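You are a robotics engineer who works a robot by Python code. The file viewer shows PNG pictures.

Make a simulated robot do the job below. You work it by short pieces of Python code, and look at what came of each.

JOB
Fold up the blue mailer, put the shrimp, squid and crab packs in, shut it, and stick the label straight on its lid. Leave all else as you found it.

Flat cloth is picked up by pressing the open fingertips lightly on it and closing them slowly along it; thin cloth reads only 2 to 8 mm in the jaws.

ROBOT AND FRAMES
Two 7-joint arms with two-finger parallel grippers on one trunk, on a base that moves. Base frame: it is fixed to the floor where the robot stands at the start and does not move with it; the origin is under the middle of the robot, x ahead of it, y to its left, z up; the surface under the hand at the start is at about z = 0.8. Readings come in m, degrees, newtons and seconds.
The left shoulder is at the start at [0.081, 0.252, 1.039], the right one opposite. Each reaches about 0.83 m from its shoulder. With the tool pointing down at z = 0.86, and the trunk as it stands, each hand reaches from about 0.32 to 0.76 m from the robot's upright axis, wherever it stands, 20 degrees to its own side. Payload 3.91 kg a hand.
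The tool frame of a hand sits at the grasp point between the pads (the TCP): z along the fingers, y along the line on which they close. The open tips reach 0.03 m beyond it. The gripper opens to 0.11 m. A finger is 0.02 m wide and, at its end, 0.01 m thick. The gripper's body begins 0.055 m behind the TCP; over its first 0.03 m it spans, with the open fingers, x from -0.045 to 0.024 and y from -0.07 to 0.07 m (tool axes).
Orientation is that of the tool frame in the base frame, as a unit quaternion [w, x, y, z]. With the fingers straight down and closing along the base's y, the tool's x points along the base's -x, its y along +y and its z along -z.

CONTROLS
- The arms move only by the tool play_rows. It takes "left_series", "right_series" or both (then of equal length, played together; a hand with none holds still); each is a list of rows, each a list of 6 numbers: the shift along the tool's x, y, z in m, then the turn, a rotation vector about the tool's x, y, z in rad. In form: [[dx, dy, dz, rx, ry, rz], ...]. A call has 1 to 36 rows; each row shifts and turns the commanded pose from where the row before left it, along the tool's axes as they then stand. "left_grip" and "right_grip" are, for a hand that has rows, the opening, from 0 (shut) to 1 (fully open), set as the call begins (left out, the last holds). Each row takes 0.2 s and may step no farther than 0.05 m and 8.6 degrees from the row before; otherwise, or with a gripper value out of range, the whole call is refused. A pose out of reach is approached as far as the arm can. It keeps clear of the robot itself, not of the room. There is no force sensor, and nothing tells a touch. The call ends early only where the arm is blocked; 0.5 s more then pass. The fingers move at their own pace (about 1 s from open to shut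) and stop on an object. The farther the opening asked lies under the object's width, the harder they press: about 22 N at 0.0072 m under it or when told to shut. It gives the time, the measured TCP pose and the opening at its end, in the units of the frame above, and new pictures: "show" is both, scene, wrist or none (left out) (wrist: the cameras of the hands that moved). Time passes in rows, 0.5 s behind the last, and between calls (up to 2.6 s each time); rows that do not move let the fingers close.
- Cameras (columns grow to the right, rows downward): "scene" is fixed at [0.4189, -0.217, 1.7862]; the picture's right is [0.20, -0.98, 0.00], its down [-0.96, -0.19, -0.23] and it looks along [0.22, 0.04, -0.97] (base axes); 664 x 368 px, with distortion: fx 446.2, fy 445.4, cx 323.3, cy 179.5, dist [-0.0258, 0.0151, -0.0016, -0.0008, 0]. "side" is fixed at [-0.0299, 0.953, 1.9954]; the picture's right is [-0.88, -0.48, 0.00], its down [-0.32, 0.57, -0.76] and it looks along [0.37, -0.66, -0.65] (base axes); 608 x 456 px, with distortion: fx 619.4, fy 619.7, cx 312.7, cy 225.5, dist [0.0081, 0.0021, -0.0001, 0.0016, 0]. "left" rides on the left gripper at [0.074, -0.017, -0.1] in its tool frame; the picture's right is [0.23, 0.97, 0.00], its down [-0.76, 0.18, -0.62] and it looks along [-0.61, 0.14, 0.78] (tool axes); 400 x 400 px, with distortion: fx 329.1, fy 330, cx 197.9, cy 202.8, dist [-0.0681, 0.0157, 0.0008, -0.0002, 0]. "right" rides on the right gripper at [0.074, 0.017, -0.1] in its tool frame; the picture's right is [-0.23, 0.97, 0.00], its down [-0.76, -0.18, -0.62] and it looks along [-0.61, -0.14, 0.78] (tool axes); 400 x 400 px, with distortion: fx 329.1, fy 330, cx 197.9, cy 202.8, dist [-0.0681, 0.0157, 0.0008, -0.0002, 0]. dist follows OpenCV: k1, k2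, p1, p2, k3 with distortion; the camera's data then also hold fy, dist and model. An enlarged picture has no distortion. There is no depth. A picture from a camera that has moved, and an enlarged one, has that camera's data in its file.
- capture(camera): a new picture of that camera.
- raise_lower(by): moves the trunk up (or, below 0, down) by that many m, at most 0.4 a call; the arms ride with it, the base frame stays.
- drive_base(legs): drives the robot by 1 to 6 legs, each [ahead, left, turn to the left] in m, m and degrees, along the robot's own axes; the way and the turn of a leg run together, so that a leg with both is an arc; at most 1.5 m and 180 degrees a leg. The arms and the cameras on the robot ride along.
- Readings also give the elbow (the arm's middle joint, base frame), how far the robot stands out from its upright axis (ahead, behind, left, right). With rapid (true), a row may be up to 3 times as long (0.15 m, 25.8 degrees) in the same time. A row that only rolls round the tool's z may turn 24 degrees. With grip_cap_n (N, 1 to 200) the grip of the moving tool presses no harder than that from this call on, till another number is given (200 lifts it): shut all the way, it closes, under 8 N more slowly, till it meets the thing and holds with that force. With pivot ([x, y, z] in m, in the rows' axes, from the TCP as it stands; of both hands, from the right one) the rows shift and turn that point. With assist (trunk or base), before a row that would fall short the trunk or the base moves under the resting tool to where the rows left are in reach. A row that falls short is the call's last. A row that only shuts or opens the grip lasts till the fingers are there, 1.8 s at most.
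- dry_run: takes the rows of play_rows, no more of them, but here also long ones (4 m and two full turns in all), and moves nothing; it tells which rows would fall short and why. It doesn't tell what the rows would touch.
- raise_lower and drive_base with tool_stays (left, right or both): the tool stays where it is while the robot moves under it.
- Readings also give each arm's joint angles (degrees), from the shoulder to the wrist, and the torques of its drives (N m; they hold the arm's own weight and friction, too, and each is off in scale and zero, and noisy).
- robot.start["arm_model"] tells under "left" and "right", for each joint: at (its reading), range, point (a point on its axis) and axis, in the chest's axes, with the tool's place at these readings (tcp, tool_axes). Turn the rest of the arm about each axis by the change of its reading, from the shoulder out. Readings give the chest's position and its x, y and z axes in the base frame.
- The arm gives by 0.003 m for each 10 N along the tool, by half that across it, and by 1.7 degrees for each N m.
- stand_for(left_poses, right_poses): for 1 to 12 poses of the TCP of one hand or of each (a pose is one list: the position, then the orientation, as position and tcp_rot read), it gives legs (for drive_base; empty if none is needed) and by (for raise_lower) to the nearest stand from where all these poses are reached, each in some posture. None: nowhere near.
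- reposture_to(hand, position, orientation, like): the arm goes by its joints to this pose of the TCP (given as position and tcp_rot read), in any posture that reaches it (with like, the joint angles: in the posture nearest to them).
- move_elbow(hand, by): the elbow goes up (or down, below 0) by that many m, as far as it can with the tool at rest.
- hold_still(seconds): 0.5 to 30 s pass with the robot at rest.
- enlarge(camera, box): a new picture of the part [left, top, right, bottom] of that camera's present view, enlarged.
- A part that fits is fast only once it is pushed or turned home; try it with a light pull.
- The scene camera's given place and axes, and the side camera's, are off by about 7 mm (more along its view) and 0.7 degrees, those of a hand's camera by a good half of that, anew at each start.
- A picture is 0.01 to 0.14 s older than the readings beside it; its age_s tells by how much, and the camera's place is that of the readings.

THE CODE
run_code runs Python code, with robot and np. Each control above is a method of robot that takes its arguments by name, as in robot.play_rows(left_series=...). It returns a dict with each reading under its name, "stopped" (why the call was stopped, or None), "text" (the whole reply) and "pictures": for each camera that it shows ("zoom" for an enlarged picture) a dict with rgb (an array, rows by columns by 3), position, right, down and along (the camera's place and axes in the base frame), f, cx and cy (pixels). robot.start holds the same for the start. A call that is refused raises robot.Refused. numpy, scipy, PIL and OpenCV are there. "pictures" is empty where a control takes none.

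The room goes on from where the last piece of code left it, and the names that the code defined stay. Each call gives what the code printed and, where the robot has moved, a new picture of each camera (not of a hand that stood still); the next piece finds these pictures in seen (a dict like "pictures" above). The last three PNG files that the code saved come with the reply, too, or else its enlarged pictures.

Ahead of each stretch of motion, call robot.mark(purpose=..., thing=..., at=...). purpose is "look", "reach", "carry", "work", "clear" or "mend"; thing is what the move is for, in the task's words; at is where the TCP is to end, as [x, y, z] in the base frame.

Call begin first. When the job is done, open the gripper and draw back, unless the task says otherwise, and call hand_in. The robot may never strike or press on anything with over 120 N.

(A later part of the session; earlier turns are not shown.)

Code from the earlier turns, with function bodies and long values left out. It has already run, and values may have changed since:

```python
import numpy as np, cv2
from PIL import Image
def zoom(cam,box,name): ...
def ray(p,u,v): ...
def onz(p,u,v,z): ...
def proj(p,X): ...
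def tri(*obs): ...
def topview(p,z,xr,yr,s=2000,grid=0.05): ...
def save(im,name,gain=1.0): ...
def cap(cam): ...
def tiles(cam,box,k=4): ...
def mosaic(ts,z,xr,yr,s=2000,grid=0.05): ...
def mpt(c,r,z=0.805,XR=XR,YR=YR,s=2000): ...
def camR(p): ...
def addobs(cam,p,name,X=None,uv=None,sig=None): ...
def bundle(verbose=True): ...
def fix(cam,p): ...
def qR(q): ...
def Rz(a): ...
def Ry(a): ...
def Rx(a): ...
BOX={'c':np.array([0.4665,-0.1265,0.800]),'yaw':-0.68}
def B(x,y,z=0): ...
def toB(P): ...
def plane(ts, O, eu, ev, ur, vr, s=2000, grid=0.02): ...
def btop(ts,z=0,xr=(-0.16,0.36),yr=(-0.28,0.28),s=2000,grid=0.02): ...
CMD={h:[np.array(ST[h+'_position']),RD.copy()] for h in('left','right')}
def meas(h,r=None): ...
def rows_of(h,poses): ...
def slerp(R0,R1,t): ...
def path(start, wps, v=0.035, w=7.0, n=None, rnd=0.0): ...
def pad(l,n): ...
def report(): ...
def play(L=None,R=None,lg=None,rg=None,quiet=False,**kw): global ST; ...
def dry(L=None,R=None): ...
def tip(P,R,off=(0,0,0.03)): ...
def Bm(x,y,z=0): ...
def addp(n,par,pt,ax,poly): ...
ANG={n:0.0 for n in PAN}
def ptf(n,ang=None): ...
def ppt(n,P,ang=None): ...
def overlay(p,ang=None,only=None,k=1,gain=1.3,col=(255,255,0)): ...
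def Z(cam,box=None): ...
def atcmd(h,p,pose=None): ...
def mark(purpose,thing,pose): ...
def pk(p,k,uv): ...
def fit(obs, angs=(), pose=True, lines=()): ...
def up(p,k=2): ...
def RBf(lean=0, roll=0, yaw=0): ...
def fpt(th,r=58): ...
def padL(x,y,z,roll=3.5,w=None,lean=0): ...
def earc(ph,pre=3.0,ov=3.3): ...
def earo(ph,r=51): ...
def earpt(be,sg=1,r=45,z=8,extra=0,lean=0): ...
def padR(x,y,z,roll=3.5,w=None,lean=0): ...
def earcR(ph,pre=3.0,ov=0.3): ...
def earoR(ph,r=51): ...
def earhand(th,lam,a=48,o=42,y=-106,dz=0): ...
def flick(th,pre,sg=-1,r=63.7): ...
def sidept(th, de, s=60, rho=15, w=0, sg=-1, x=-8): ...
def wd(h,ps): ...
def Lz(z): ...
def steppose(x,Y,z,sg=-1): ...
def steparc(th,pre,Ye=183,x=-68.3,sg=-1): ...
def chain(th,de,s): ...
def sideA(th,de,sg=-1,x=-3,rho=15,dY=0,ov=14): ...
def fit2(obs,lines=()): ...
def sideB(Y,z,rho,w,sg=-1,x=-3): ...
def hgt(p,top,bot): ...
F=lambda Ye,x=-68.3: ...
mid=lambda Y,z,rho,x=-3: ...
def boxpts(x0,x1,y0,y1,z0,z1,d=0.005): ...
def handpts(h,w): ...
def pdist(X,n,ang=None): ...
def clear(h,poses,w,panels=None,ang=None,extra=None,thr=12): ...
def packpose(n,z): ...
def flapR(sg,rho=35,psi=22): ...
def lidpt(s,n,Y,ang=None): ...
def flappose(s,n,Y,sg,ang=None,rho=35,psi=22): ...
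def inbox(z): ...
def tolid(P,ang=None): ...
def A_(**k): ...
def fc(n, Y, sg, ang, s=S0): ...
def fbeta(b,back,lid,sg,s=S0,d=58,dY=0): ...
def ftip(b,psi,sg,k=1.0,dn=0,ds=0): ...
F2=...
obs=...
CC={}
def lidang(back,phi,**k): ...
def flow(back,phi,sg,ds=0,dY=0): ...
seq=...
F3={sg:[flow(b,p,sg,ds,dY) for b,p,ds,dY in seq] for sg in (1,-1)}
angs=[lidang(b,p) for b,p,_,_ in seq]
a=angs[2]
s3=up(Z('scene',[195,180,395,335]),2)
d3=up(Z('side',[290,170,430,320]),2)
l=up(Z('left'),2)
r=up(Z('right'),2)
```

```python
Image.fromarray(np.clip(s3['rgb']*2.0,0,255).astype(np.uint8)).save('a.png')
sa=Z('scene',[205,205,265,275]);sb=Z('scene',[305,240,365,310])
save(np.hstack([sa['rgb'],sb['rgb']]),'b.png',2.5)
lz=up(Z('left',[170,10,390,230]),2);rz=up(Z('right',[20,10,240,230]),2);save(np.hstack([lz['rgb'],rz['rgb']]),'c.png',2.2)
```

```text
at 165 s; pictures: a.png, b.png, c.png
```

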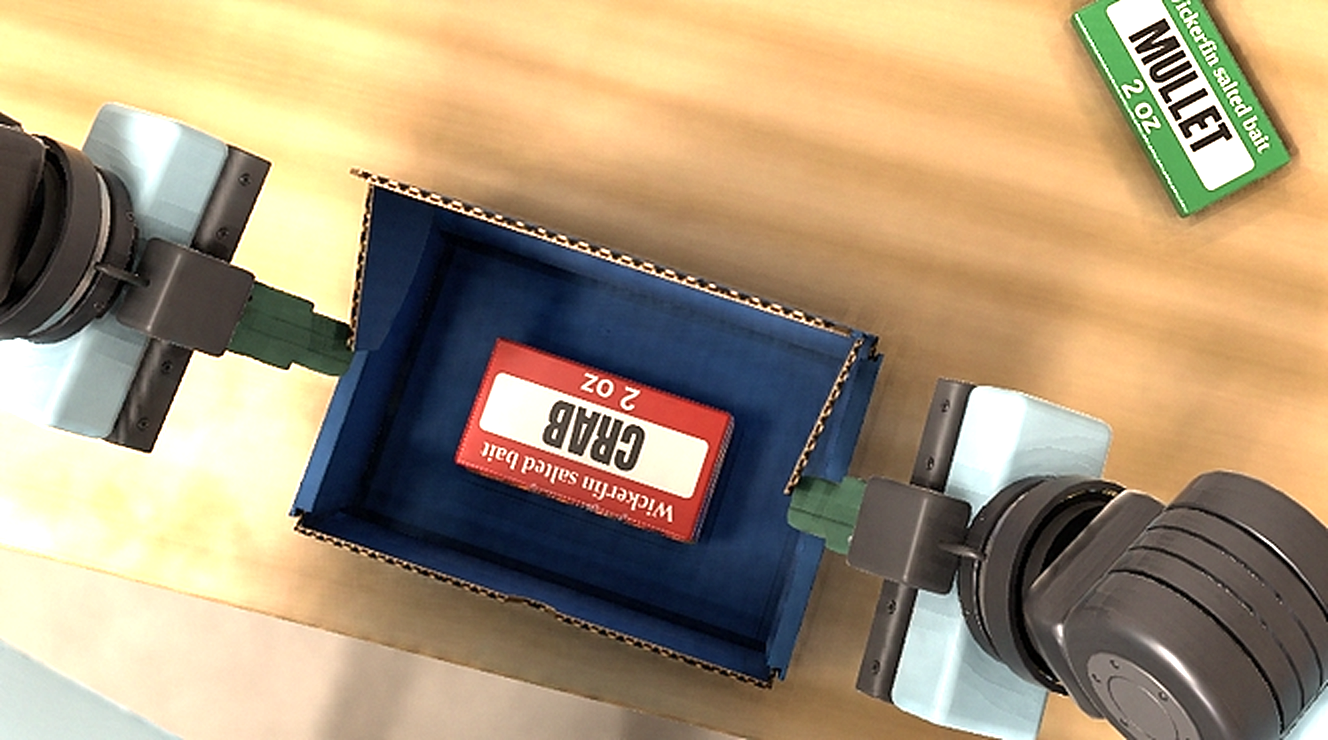

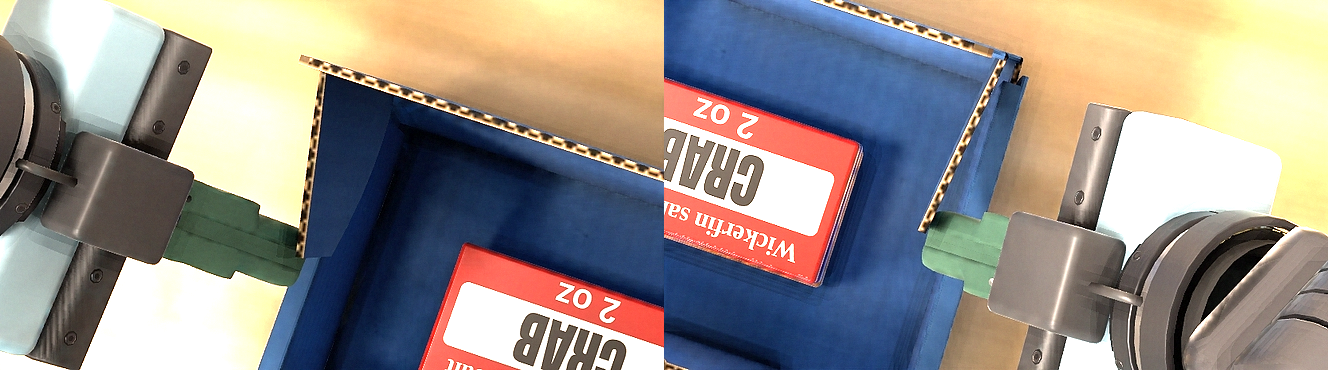

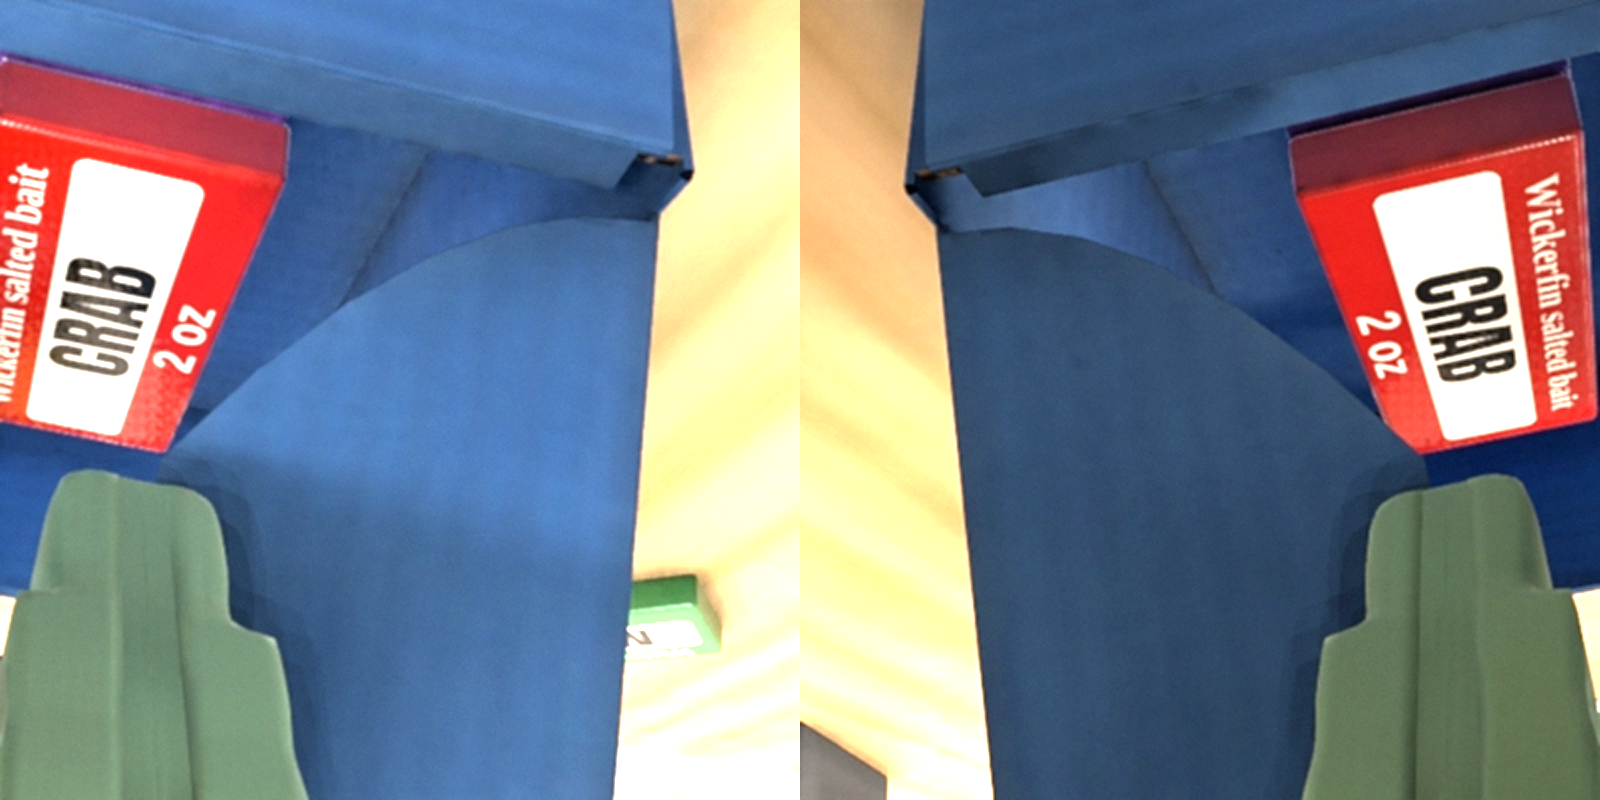

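```python
ANG['back']=87;ANG['lid']=6
lq=lz;rq=rz
obs=[(s3,(297,526),'front',(-143.5,105.5,-1.35)),(s3,(770,684),'front',(-143.5,-105.5,-1.35)),(s3,(350,347),'flL',(249,162.7,-1.35)),(s3,(788,492),'flR',(249,-162.7,-1.35)),
(s3,(860,338),'flR',(272,-97.3,-1.35)),(s3,(368,349),'flL',(204,162.7,0)),(d3,(617,863),'outL',(-70.5,108.3,-2.7)),(d3,(628,739),'outL',(-70.5,184.3,-1.35)),
(lq,(692,178),'back',(144.3,105.5,-2.7)),(rq,(105,189),'back',(144.3,-105.5,-2.7)),(lq,(618,188),'rollL',(66,190.5,-2.7)),(rq,(182,194),'rollR',(66,-190.5,-2.7)),
(lq,(158,462),'flL',(204,162.7,-2.7)),(rq,(626,460),'flR',(204,-162.7,-2.7))]
lines=[(s3,(600,248),'tuck',(348.5,-70,-1.35),(348.5,70,-1.35)),(lq,(615,795),'flL',(150,97.3,-2.7),(270,97.3,-2.7)),(rq,(193,795),'flR',(150,-97.3,-2.7),(270,-97.3,-2.7))]
fit(obs,('front','back','lid','flL','flR'),lines=lines)
for h,sg in (('left',1),('right',-1)):
    P,R=CMD[h];print(h,tolid(P+R@np.array([-0.01,sg*0.0075,0.029])),tolid(meas(h)[0]+meas(h)[1]@np.array([-0.01,sg*0.0075,0.029])))
Image.fromarray(np.hstack([overlay(lq,gain=2.0,only=['flL','back','rollL']),overlay(rq,gain=2.0,only=['flR','back','rollR'])])).save('a.png')
Image.fromarray(overlay(s3,gain=1.7,only=['front','back','lid','flL','flR','tuck','base','rollL','rollR'])).save('b.png')
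```

```text
box [ 0.4287 -0.1297  0.8028] -5.88 {'front': np.float64(86.0), 'back': np.float64(85.8), 'lid': np.float64(8.6), 'flL': np.float64(96.9), 'flR': np.float64(97.3)} res [ 0.1  1.4  0.3  0.   0.5 -0.  -0.7  2.2  0.5 -0.3  0.4 -0.   1.4  0.4  0.1  1.  -1.6 -0.3 -0.8  0.5 -0.7 -0.2  0.4 -0.4 -0.5 -1.4  1.1 -0.2 -0.2
 -0.3 -0.  -1.2  1.2  0.9  0.1  0.7  0.6 -0.5  1.   0.5 -0.4 -0.5 -0.5  1.5 -0.1]
left [84.3 60.3 88.9] [83.9 60.  91.3]
right [ 84.3  60.8 -90.4] [ 85.   60.8 -91.5]
at 165 s; pictures: a.png, b.png
```

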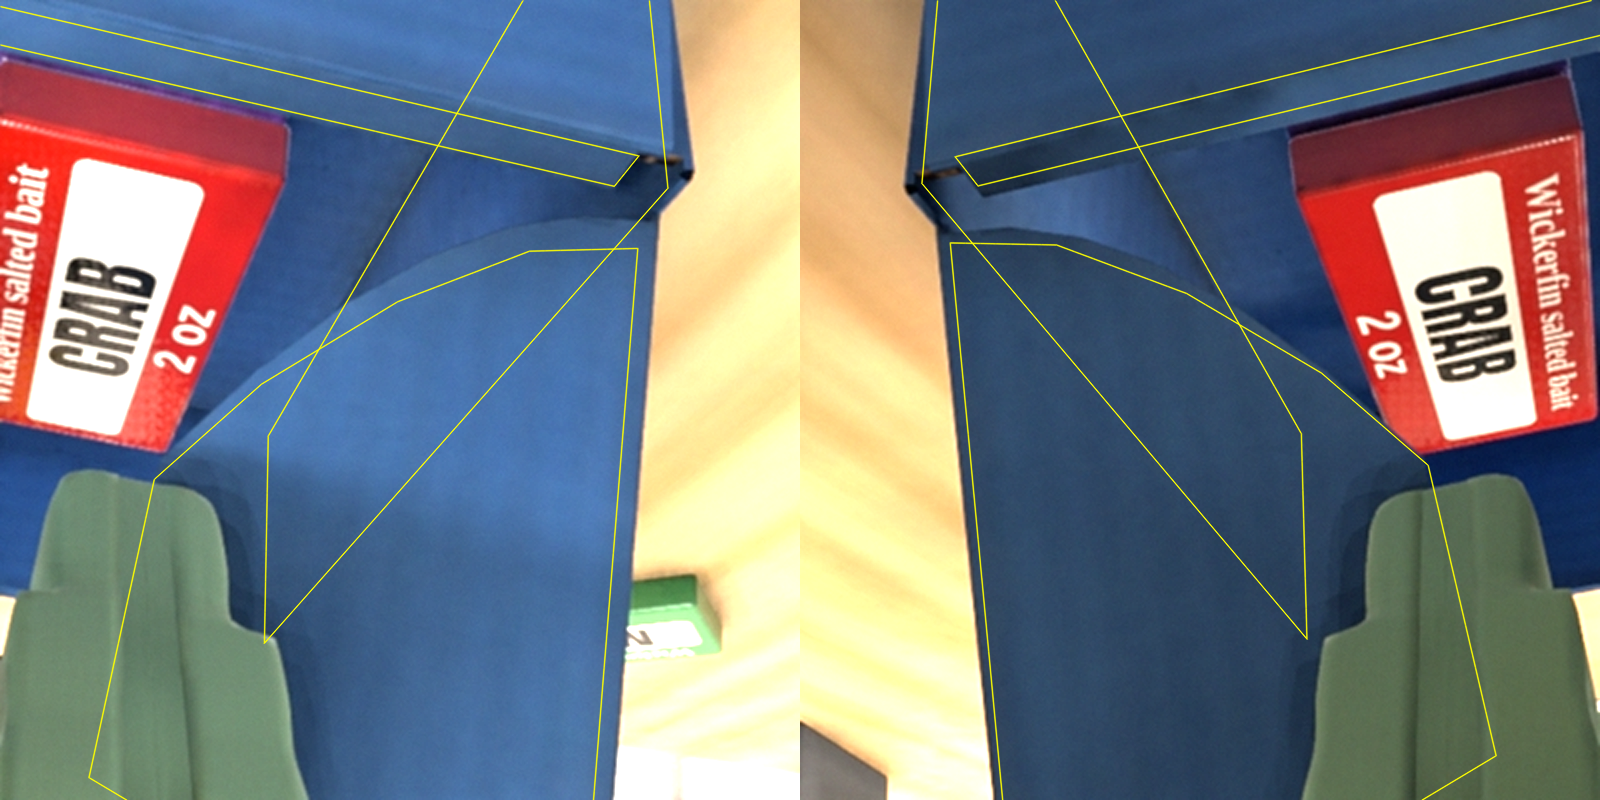

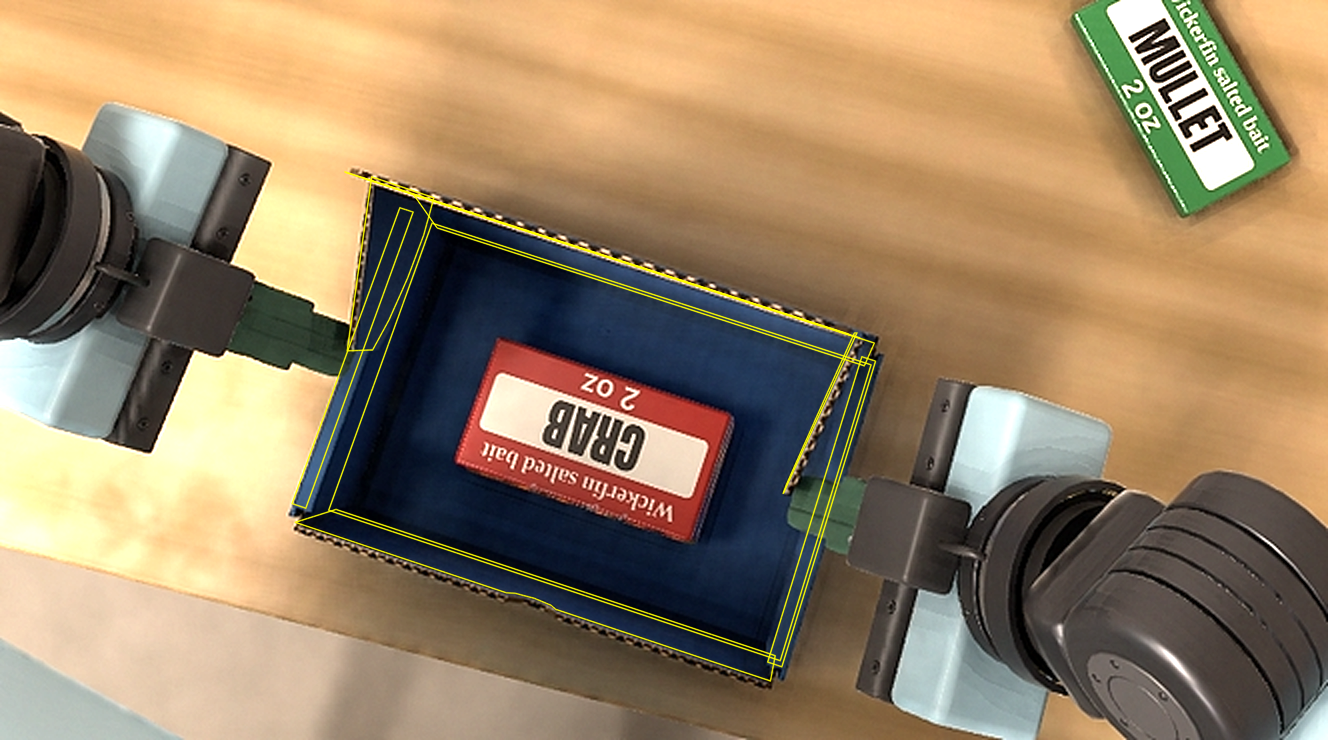

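```python
WB=0.066
def Rf(sg,rho,psi,lam=0): return Rz(BOX['yaw'])@Ry(-lam)@Rz(-BOX['yaw'])@flapR(sg,rho,psi)
def fB(s,n,Y,sg,ang,rho=45,psi=28,lam=0): return tip(lidpt(s,n,sg*Y,ang),Rf(sg,rho,psi,lam),(-0.010,-sg*WB/2,0.029))
A0=A_(back=85.5,lid=1,flL=48,flR=48)
for h,sg in (('left',1),('right',-1)):
    P,R=CMD[h];print(tolid(P+R@np.array([-0.01,-sg*WB/2,0.029]),A0))
F4={sg:path(CMD[h],[fB(86,100,125,sg,A0,38,8),fB(95,75,158,sg,A0,42,16),fB(98,40,156,sg,A0,45,24),fB(98,28,142,sg,A0)],v=0.025,w=7,rnd=0.008,n=7) for h,sg in (('left',1),('right',-1))}
clear('left',F4[1],WB,ang=A0,thr=10)
print('fold')
seq=[(58,0),(72,0),(86,0),(96,0)]
FF=[fB(98,48*np.sin(np.radians(b))-1.35*np.cos(np.radians(b)),97.3+48*np.cos(np.radians(b))+1.35,1,A0) for b,_ in seq]
clear('left',FF,WB,ang=[dict(A0,flL=b) for b,_ in seq],thr=14)
print('lower')
seq=[(86,85,0),(86,75,2),(87,65,6),(88,55,11),(88,46,15),(88,39,18)]
angs=[lidang(b,p,flL=96,flR=96) for b,p,_ in seq]
FL={sg:[fB(96,47,93,sg,a,lam=q[2]) for a,q in zip(angs,seq)] for sg in (1,-1)}
clear('left',FL[1],WB,ang=angs,thr=14);print(wd('left',F4[1]+FF+FL[1]),wd('right',F4[-1]+FL[-1]))
```

```text
[ 72.7 112.2  90.6]
[ 72.6 112.8 -91.5]
0 [5.0, 106.0, 150.0] ['f+/flL -1']
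1 [13.0, 125.0, 158.0] ['f+/flL -1']
2 [27.0, 141.0, 162.0] ['f+/flL 5']
3 [42.0, 154.0, 166.0] []
4 [62.0, 151.0, 166.0] []
5 [79.0, 141.0, 166.0] []
6 [85.0, 132.0, 166.0] []
fold
0 [73.0, 114.0, 166.0] ['f-/flL -1']
1 [68.0, 104.0, 167.0] ['f+/lid 11', 'f-/flL -1']
2 [65.0, 92.0, 167.0] ['f+/lid 9', 'f-/flL -1']
3 [65.0, 84.0, 167.0] ['f+/lid 9', 'f-/flL -1', 'body/tuck 10']
lower
0 [51.0, 83.0, 158.0] ['f+/lid 9', 'f-/flL -1']
1 [36.0, 83.0, 148.0] ['f+/lid 8', 'f-/flL -1']
2 [23.0, 83.0, 137.0] ['f+/lid 6', 'f-/flL -1']
3 [11.0, 83.0, 124.0] ['f+/lid 4', 'f-/flL -1']
4 [4.0, 83.0, 111.0] ['f+/lid 1', 'f-/flL -1']
5 [0.0, 83.0, 100.0] ['f+/lid -1', 'f-/feL 11', 'f-/flL -1', 'f-/outL 7', 'f-/rollL 7', 'f-/inL 9']
[0.424 0.435 0.456 0.48  0.513 0.542 0.555 0.546 0.543 0.543 0.544 0.53  0.509 0.484 0.458 0.44  0.427] [0.367 0.391 0.419 0.449 0.479 0.503 0.511 0.468 0.447 0.422 0.395 0.376 0.362]
at 165 s; pictures: none, as the robot has not moved
```

```python
mark('mend','side flaps of the lid',F4[1][-1])
play(L=F4[1],R=F4[-1],lg=WB/0.11,rg=WB/0.11)
s3=up(Z('scene',[195,180,395,335]),2);Image.fromarray(overlay(s3,A0,gain=1.7,only=['front','back','lid','flL','flR','tuck','base','rollL','rollR'])).save('a.png')
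d3=up(Z('side',[290,170,430,320]),2);Image.fromarray(overlay(d3,A0,gain=2.0,only=['front','lid','flL','flR','tuck','outL'])).save('b.png')
l=up(Z('left'),2);r=up(Z('right'),2);save(np.hstack([l['rgb'],r['rgb']]),'c.png',1.5)
```

```text
t 166.7
left p [0.5393 0.01   0.9878] meas-cmd mm [ 0.6 -0.6 -1.7] deg [-0.2  0.2  0.1] w 0.066 
   q [116.5, 16.9, -62.4, 71.2, 117.8, -94.5, -63.6] tq [19.96, 0.28, 5.7, 1.15, 0.5, 0.43, 0.06] elb [0.4074, 0.3245, 1.0149]
right p [ 0.5063 -0.2904  0.9876] meas-cmd mm [-1.5 -0.9 -1.9] deg [ 0.  -0.  -0.1] w 0.0657 
   q [128.8, 59.3, -83.7, 85.6, 136.9, -94.5, -78.9] tq [18.67, -0.77, 8.51, 0.05, 0.64, 0.17, -0.08] elb [0.2738, -0.5218, 1.0623]
at 167 s; pictures: scene, right, left, side, a.png, b.png, c.png
```

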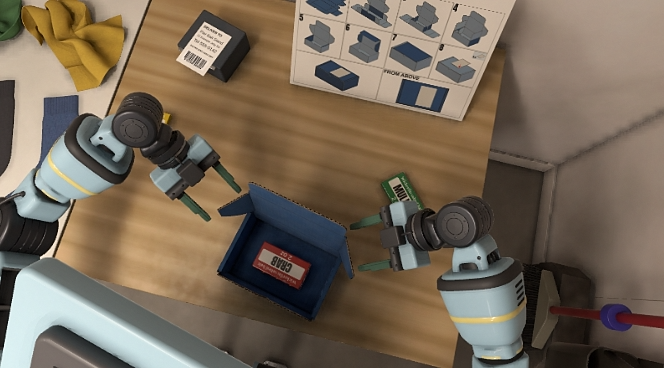

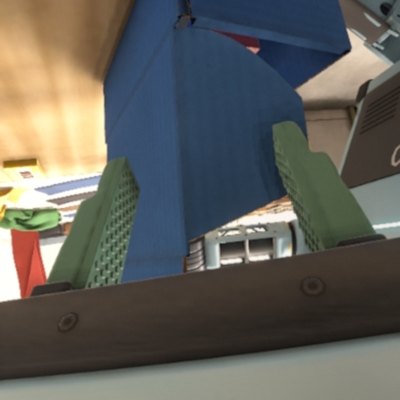

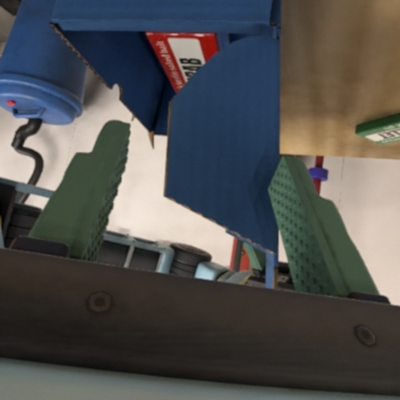

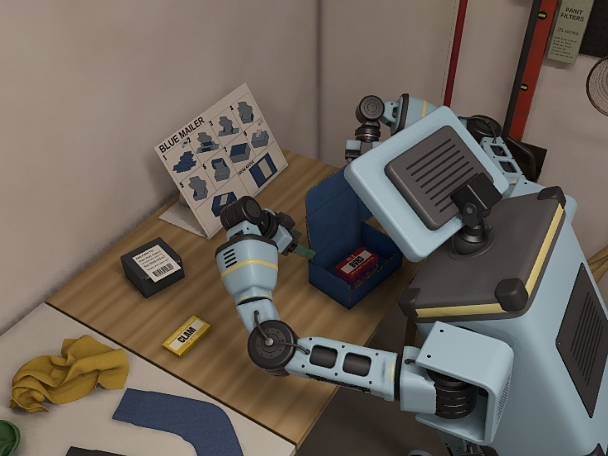

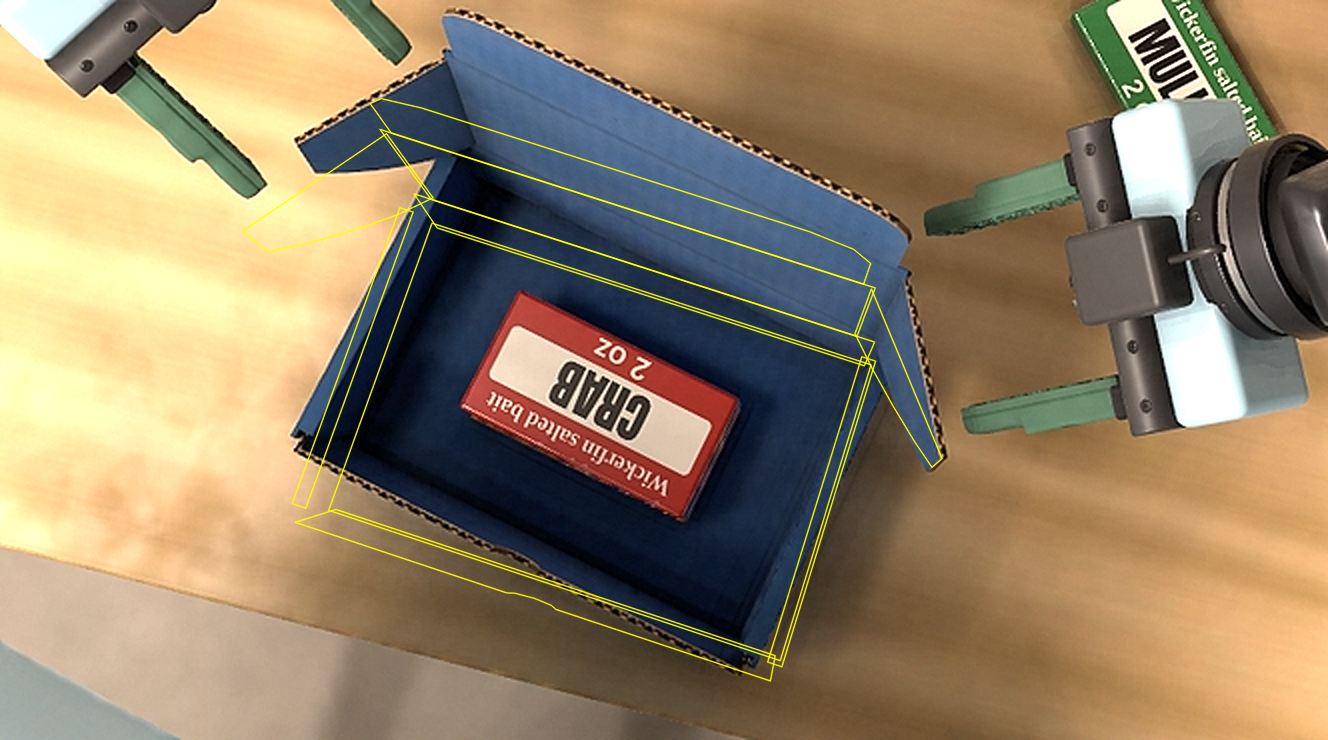

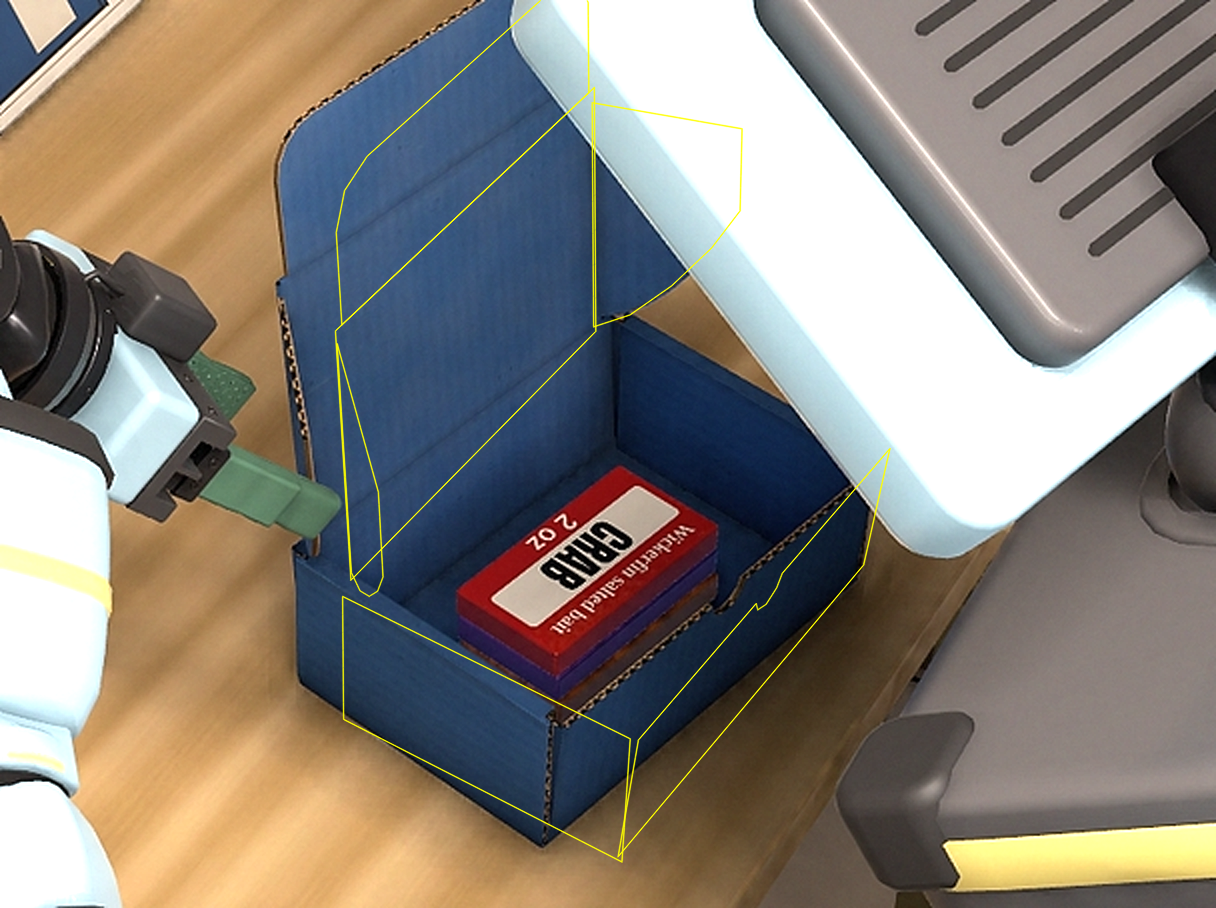

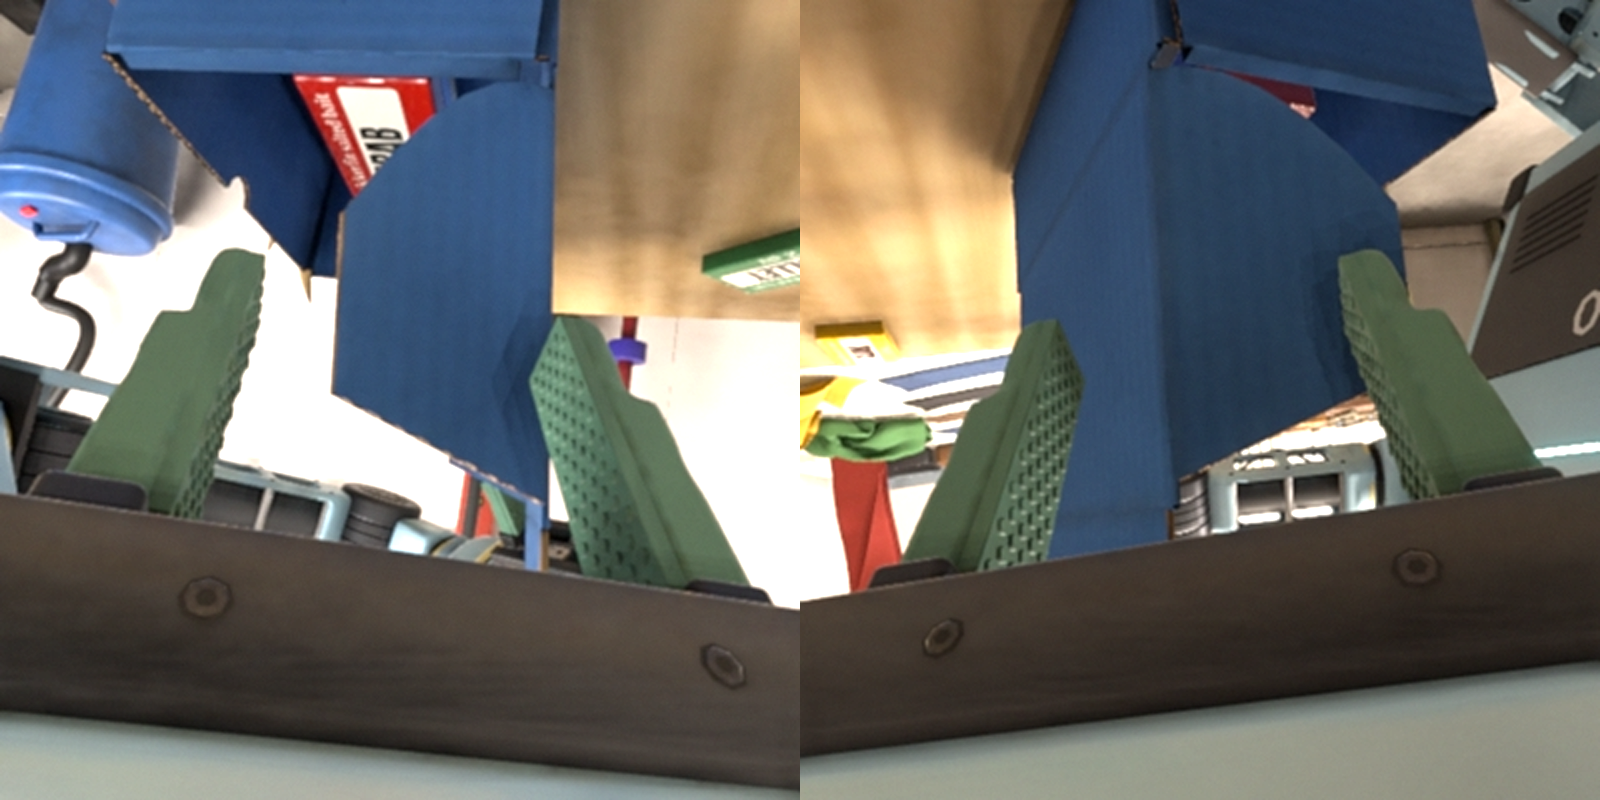

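```python
ANG.update(back=85,lid=0,flL=50,flR=50)
obs=[(s3,(296,449),'front',(-143.5,105.5,-1.35)),(s3,(738,671),'front',(-143.5,-105.5,-1.35)),(s3,(297,141),'flL',(249,162.7,-1.35)),(s3,(944,456),'flR',(249,-162.7,-1.35)),
(s3,(443,61),'flL',(272,97.3,-1.35)),(s3,(907,280),'flR',(272,-97.3,-1.35)),(s3,(315,172),'flL',(204,162.7,0)),(s3,(930,471),'flR',(204,-162.7,0)),
(d3,(545,846),'outL',(-70.5,108.3,-2.7)),(d3,(300,682),'outL',(70.5,108.3,-2.7)),(d3,(553,714),'outL',(-70.5,184.3,-1.35)),(d3,(283,298),'flL',(272,97.3,-1.35)),
(l,(334,393),'flL',(249,162.7,-2.7)),(l,(344,211),'flL',(204,162.7,-2.7)),(r,(597,203),'flR',(204,-162.7,-2.7)),(r,(352,66),'back',(144.3,-105.5,-2.7))]
fit(obs,('front','back','lid','flL','flR'))
Image.fromarray(overlay(s3,gain=1.7,only=['front','back','lid','flL','flR','tuck','base','rollL','rollR'])).save('a.png')
Image.fromarray(np.hstack([overlay(l,gain=1.5,only=['flL','back','rollL','lid']),overlay(r,gain=1.5,only=['flR','back','rollR','lid'])])).save('b.png')
for h,sg in (('left',1),('right',-1)):
    P,R=CMD[h];print(tolid(P+R@np.array([-0.01,-sg*WB/2,0.029])),tolid(P+R@np.array([-0.01,sg*WB/2,0.029])))
```

```text
box [ 0.4441 -0.1303  0.8028] -13.58 {'front': np.float64(85.4), 'back': np.float64(85.8), 'lid': np.float64(-1.7), 'flL': np.float64(50.3), 'flR': np.float64(50.2)} res [-0.4 -0.1 -0.  -0.1 -1.9 -0.  -1.1  1.7  0.3 -0.5 -0.6  0.   0.6  0.1  0.1  0.4  0.9  0.  -0.9  0.8  0.1 -0.3  0.4 -0.   0.3  0.7 -0.4  1.4  0.5
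  0.2 -0.5  2.5 -2.3 -0.3 -0.  -0.1  0.4 -0.3  0.8  0.9 -1.1  1.   0.5  0.1 -0.6 -0.6 -3.7 -4.6]
[ 93.1  66.2 144.8] [ 99.6   4.7 122. ]
[  97.1   28.3 -136.6] [102.6 -25.  -98.1]
at 167 s; pictures: a.png, b.png
```

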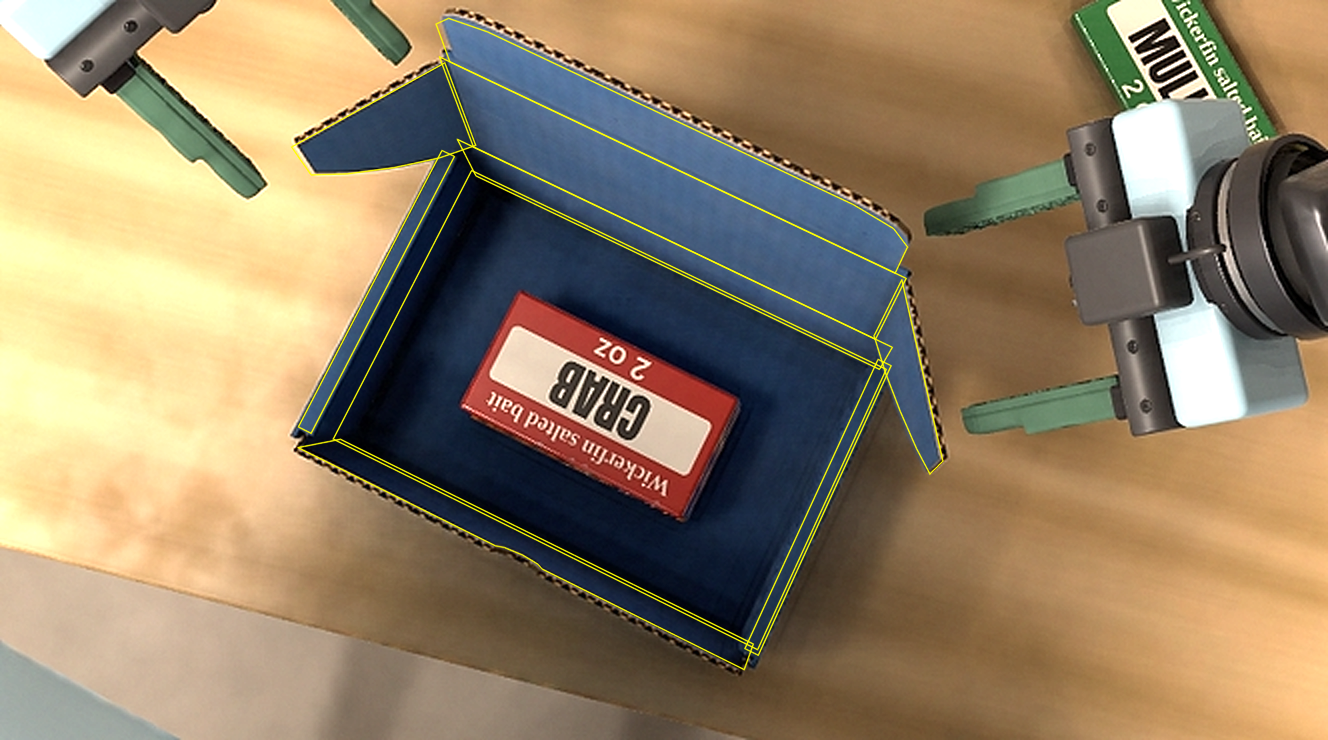

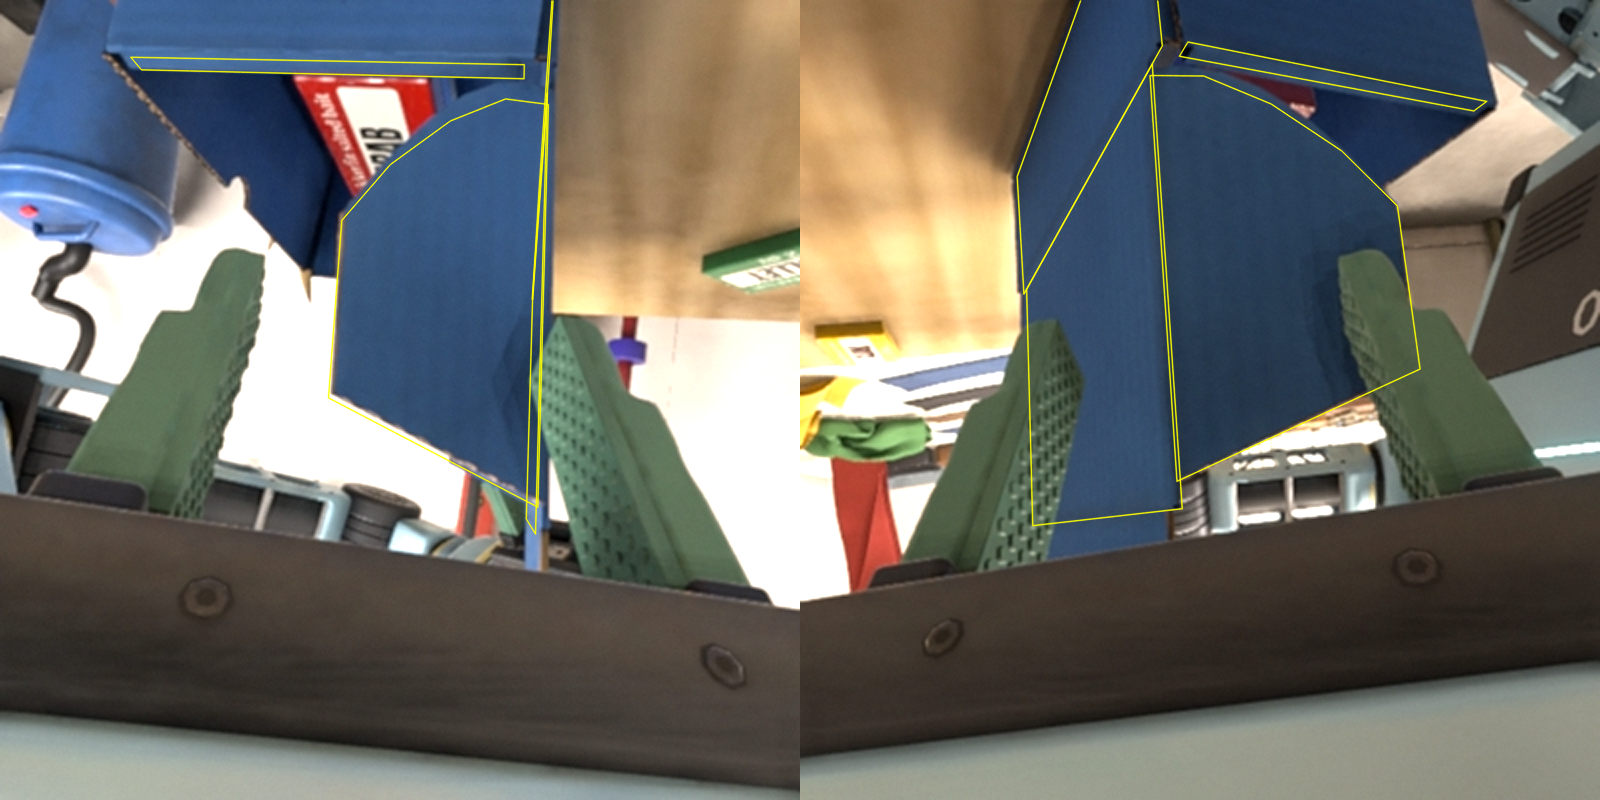

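```python
A0=dict(ANG)
def arcB(b,sg,d=47,s=98,dY=0,ang=None):
    t=np.radians(b);return fB(s,d*np.sin(t)-1.35*np.cos(t),97.3+d*np.cos(t)+1.35*np.sin(t)+dY,sg,ang or A0)
pre={1:[fB(95,58,151,1,A0,45,23),fB(97,42,151,1,A0,45,26),fB(98,31,141,1,A0)],-1:[fB(97,28,137,-1,A0,45,33),fB(98,29,137,-1,A0,45,30),fB(98,31,136,-1,A0)]}
bs=[(54,0,98),(64,-0.5,97.7),(75,-1,97.3),(86,-1.6,97),(96,-2.1,96.5)]
F5={sg:pre[sg]+[arcB(b,sg,s=s,dY=dY) for b,dY,s in bs] for sg in (1,-1)}
angs=[A0]*3+[dict(A0,flL=b,flR=b) for b,_,_ in bs]
clear('left',F5[1],WB,ang=angs,thr=12);clear('right',F5[-1],WB,ang=angs,thr=12);print(wd('left',F5[1]),wd('right',F5[-1]));dry(L=F5[1],R=F5[-1])
```

```text
0 [60.0, 144.0, 167.0] ['f-/flL 12']
1 [75.0, 142.0, 167.0] []
2 [86.0, 131.0, 167.0] ['f-/flL 10']
3 [80.0, 116.0, 167.0] ['f-/flL -1']
4 [75.0, 109.0, 168.0] ['f-/flL -1']
5 [72.0, 100.0, 167.0] ['f+/lid 11', 'f-/flL -1']
6 [70.0, 90.0, 167.0] ['f+/lid 10', 'f-/flL -1']
7 [70.0, 82.0, 167.0] ['f+/lid 9', 'f-/flL -1', 'body/tuck 7']
0 [88.0, -124.0, 165.0] ['f+/flR 9']
1 [88.0, -126.0, 166.0] ['f+/flR 8']
2 [86.0, -126.0, 167.0] ['f+/flR 6']
3 [80.0, -116.0, 167.0] ['f+/flR -1']
4 [75.0, -109.0, 168.0] ['f+/flR -1']
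5 [72.0, -100.0, 167.0] ['f+/flR -1', 'f-/lid 11']
6 [70.0, -90.0, 167.0] ['f+/flR -1', 'f-/lid 10']
7 [70.0, -82.0, 167.0] ['f+/flR -1', 'f-/lid 9', 'body/tuck 7']
[0.57  0.593 0.608 0.603 0.599 0.596 0.595 0.596] [0.507 0.501 0.495 0.488 0.483 0.479 0.476 0.476]
every row is in reach
at 167 s; pictures: scene, side
```

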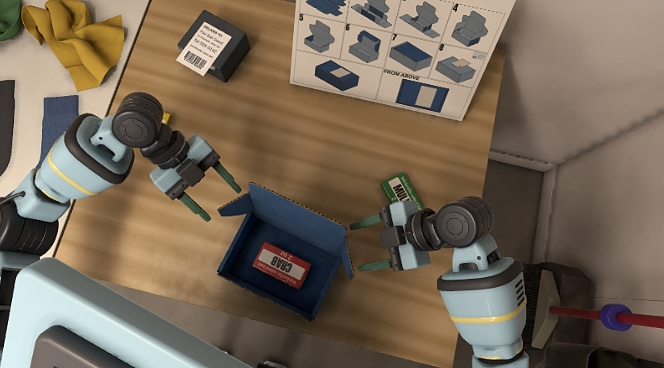

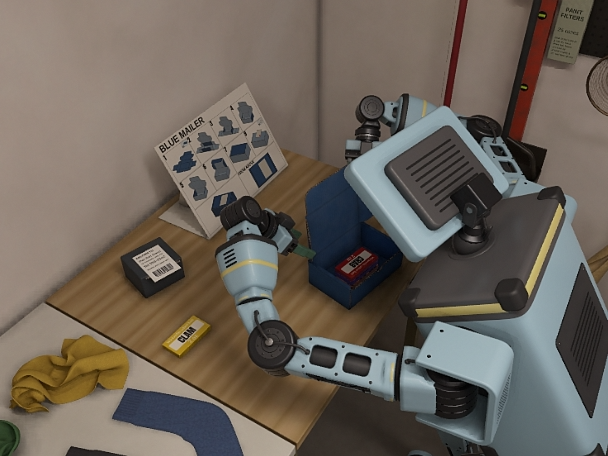

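```python
F5[1][2]=fB(98,31,139,1,A0);F5[-1][2]=fB(98,31,138,-1,A0)
mark('work','side flaps of the lid',F5[1][-1])
play(L=F5[1],R=F5[-1])
ANG.update(flL=97,flR=97)
def look3(a=None):
    global s3,d3,l,r
    s3=up(Z('scene',[195,180,395,335]),2);Image.fromarray(overlay(s3,a,gain=1.7,only=['front','back','lid','flL','flR','tuck','rollL','rollR'])).save('a.png')
    d3=up(Z('side',[290,170,430,320]),2);Image.fromarray(overlay(d3,a,gain=2.0,only=['front','lid','flL','flR','tuck','outL'])).save('b.png')
    l=up(Z('left'),2);r=up(Z('right'),2);Image.fromarray(np.hstack([overlay(l,a,gain=1.6,only=['flL','rollL','lid','tuck']),overlay(r,a,gain=1.6,only=['flR','rollR','lid','tuck'])])).save('c.png')
look3()
```

```text
t 168.7
left p [ 0.5463 -0.0521  0.9905] meas-cmd mm [ 0.8 -0.6 -0.4] deg [-0.1  0.1  0. ] w 0.066 
   q [120.1, 3.5, -64.2, 54.4, 117.2, -99.1, -72.9] tq [21.57, -0.33, 4.62, 1.53, 0.58, 0.72, 0.03] elb [0.4133, 0.2467, 1.0386]
right p [ 0.497  -0.2469  0.9892] meas-cmd mm [-1.3 -0.1 -1.7] deg [-0.1  0.1  0.2] w 0.0658 
   q [130.0, 60.6, -84.8, 95.5, 135.9, -83.2, -67.7] tq [17.14, -1.57, 8.65, -0.24, 0.76, 0.69, -0.06] elb [0.2688, -0.528, 1.0641]
at 169 s; pictures: scene, right, left, side, a.png, b.png, c.png
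```

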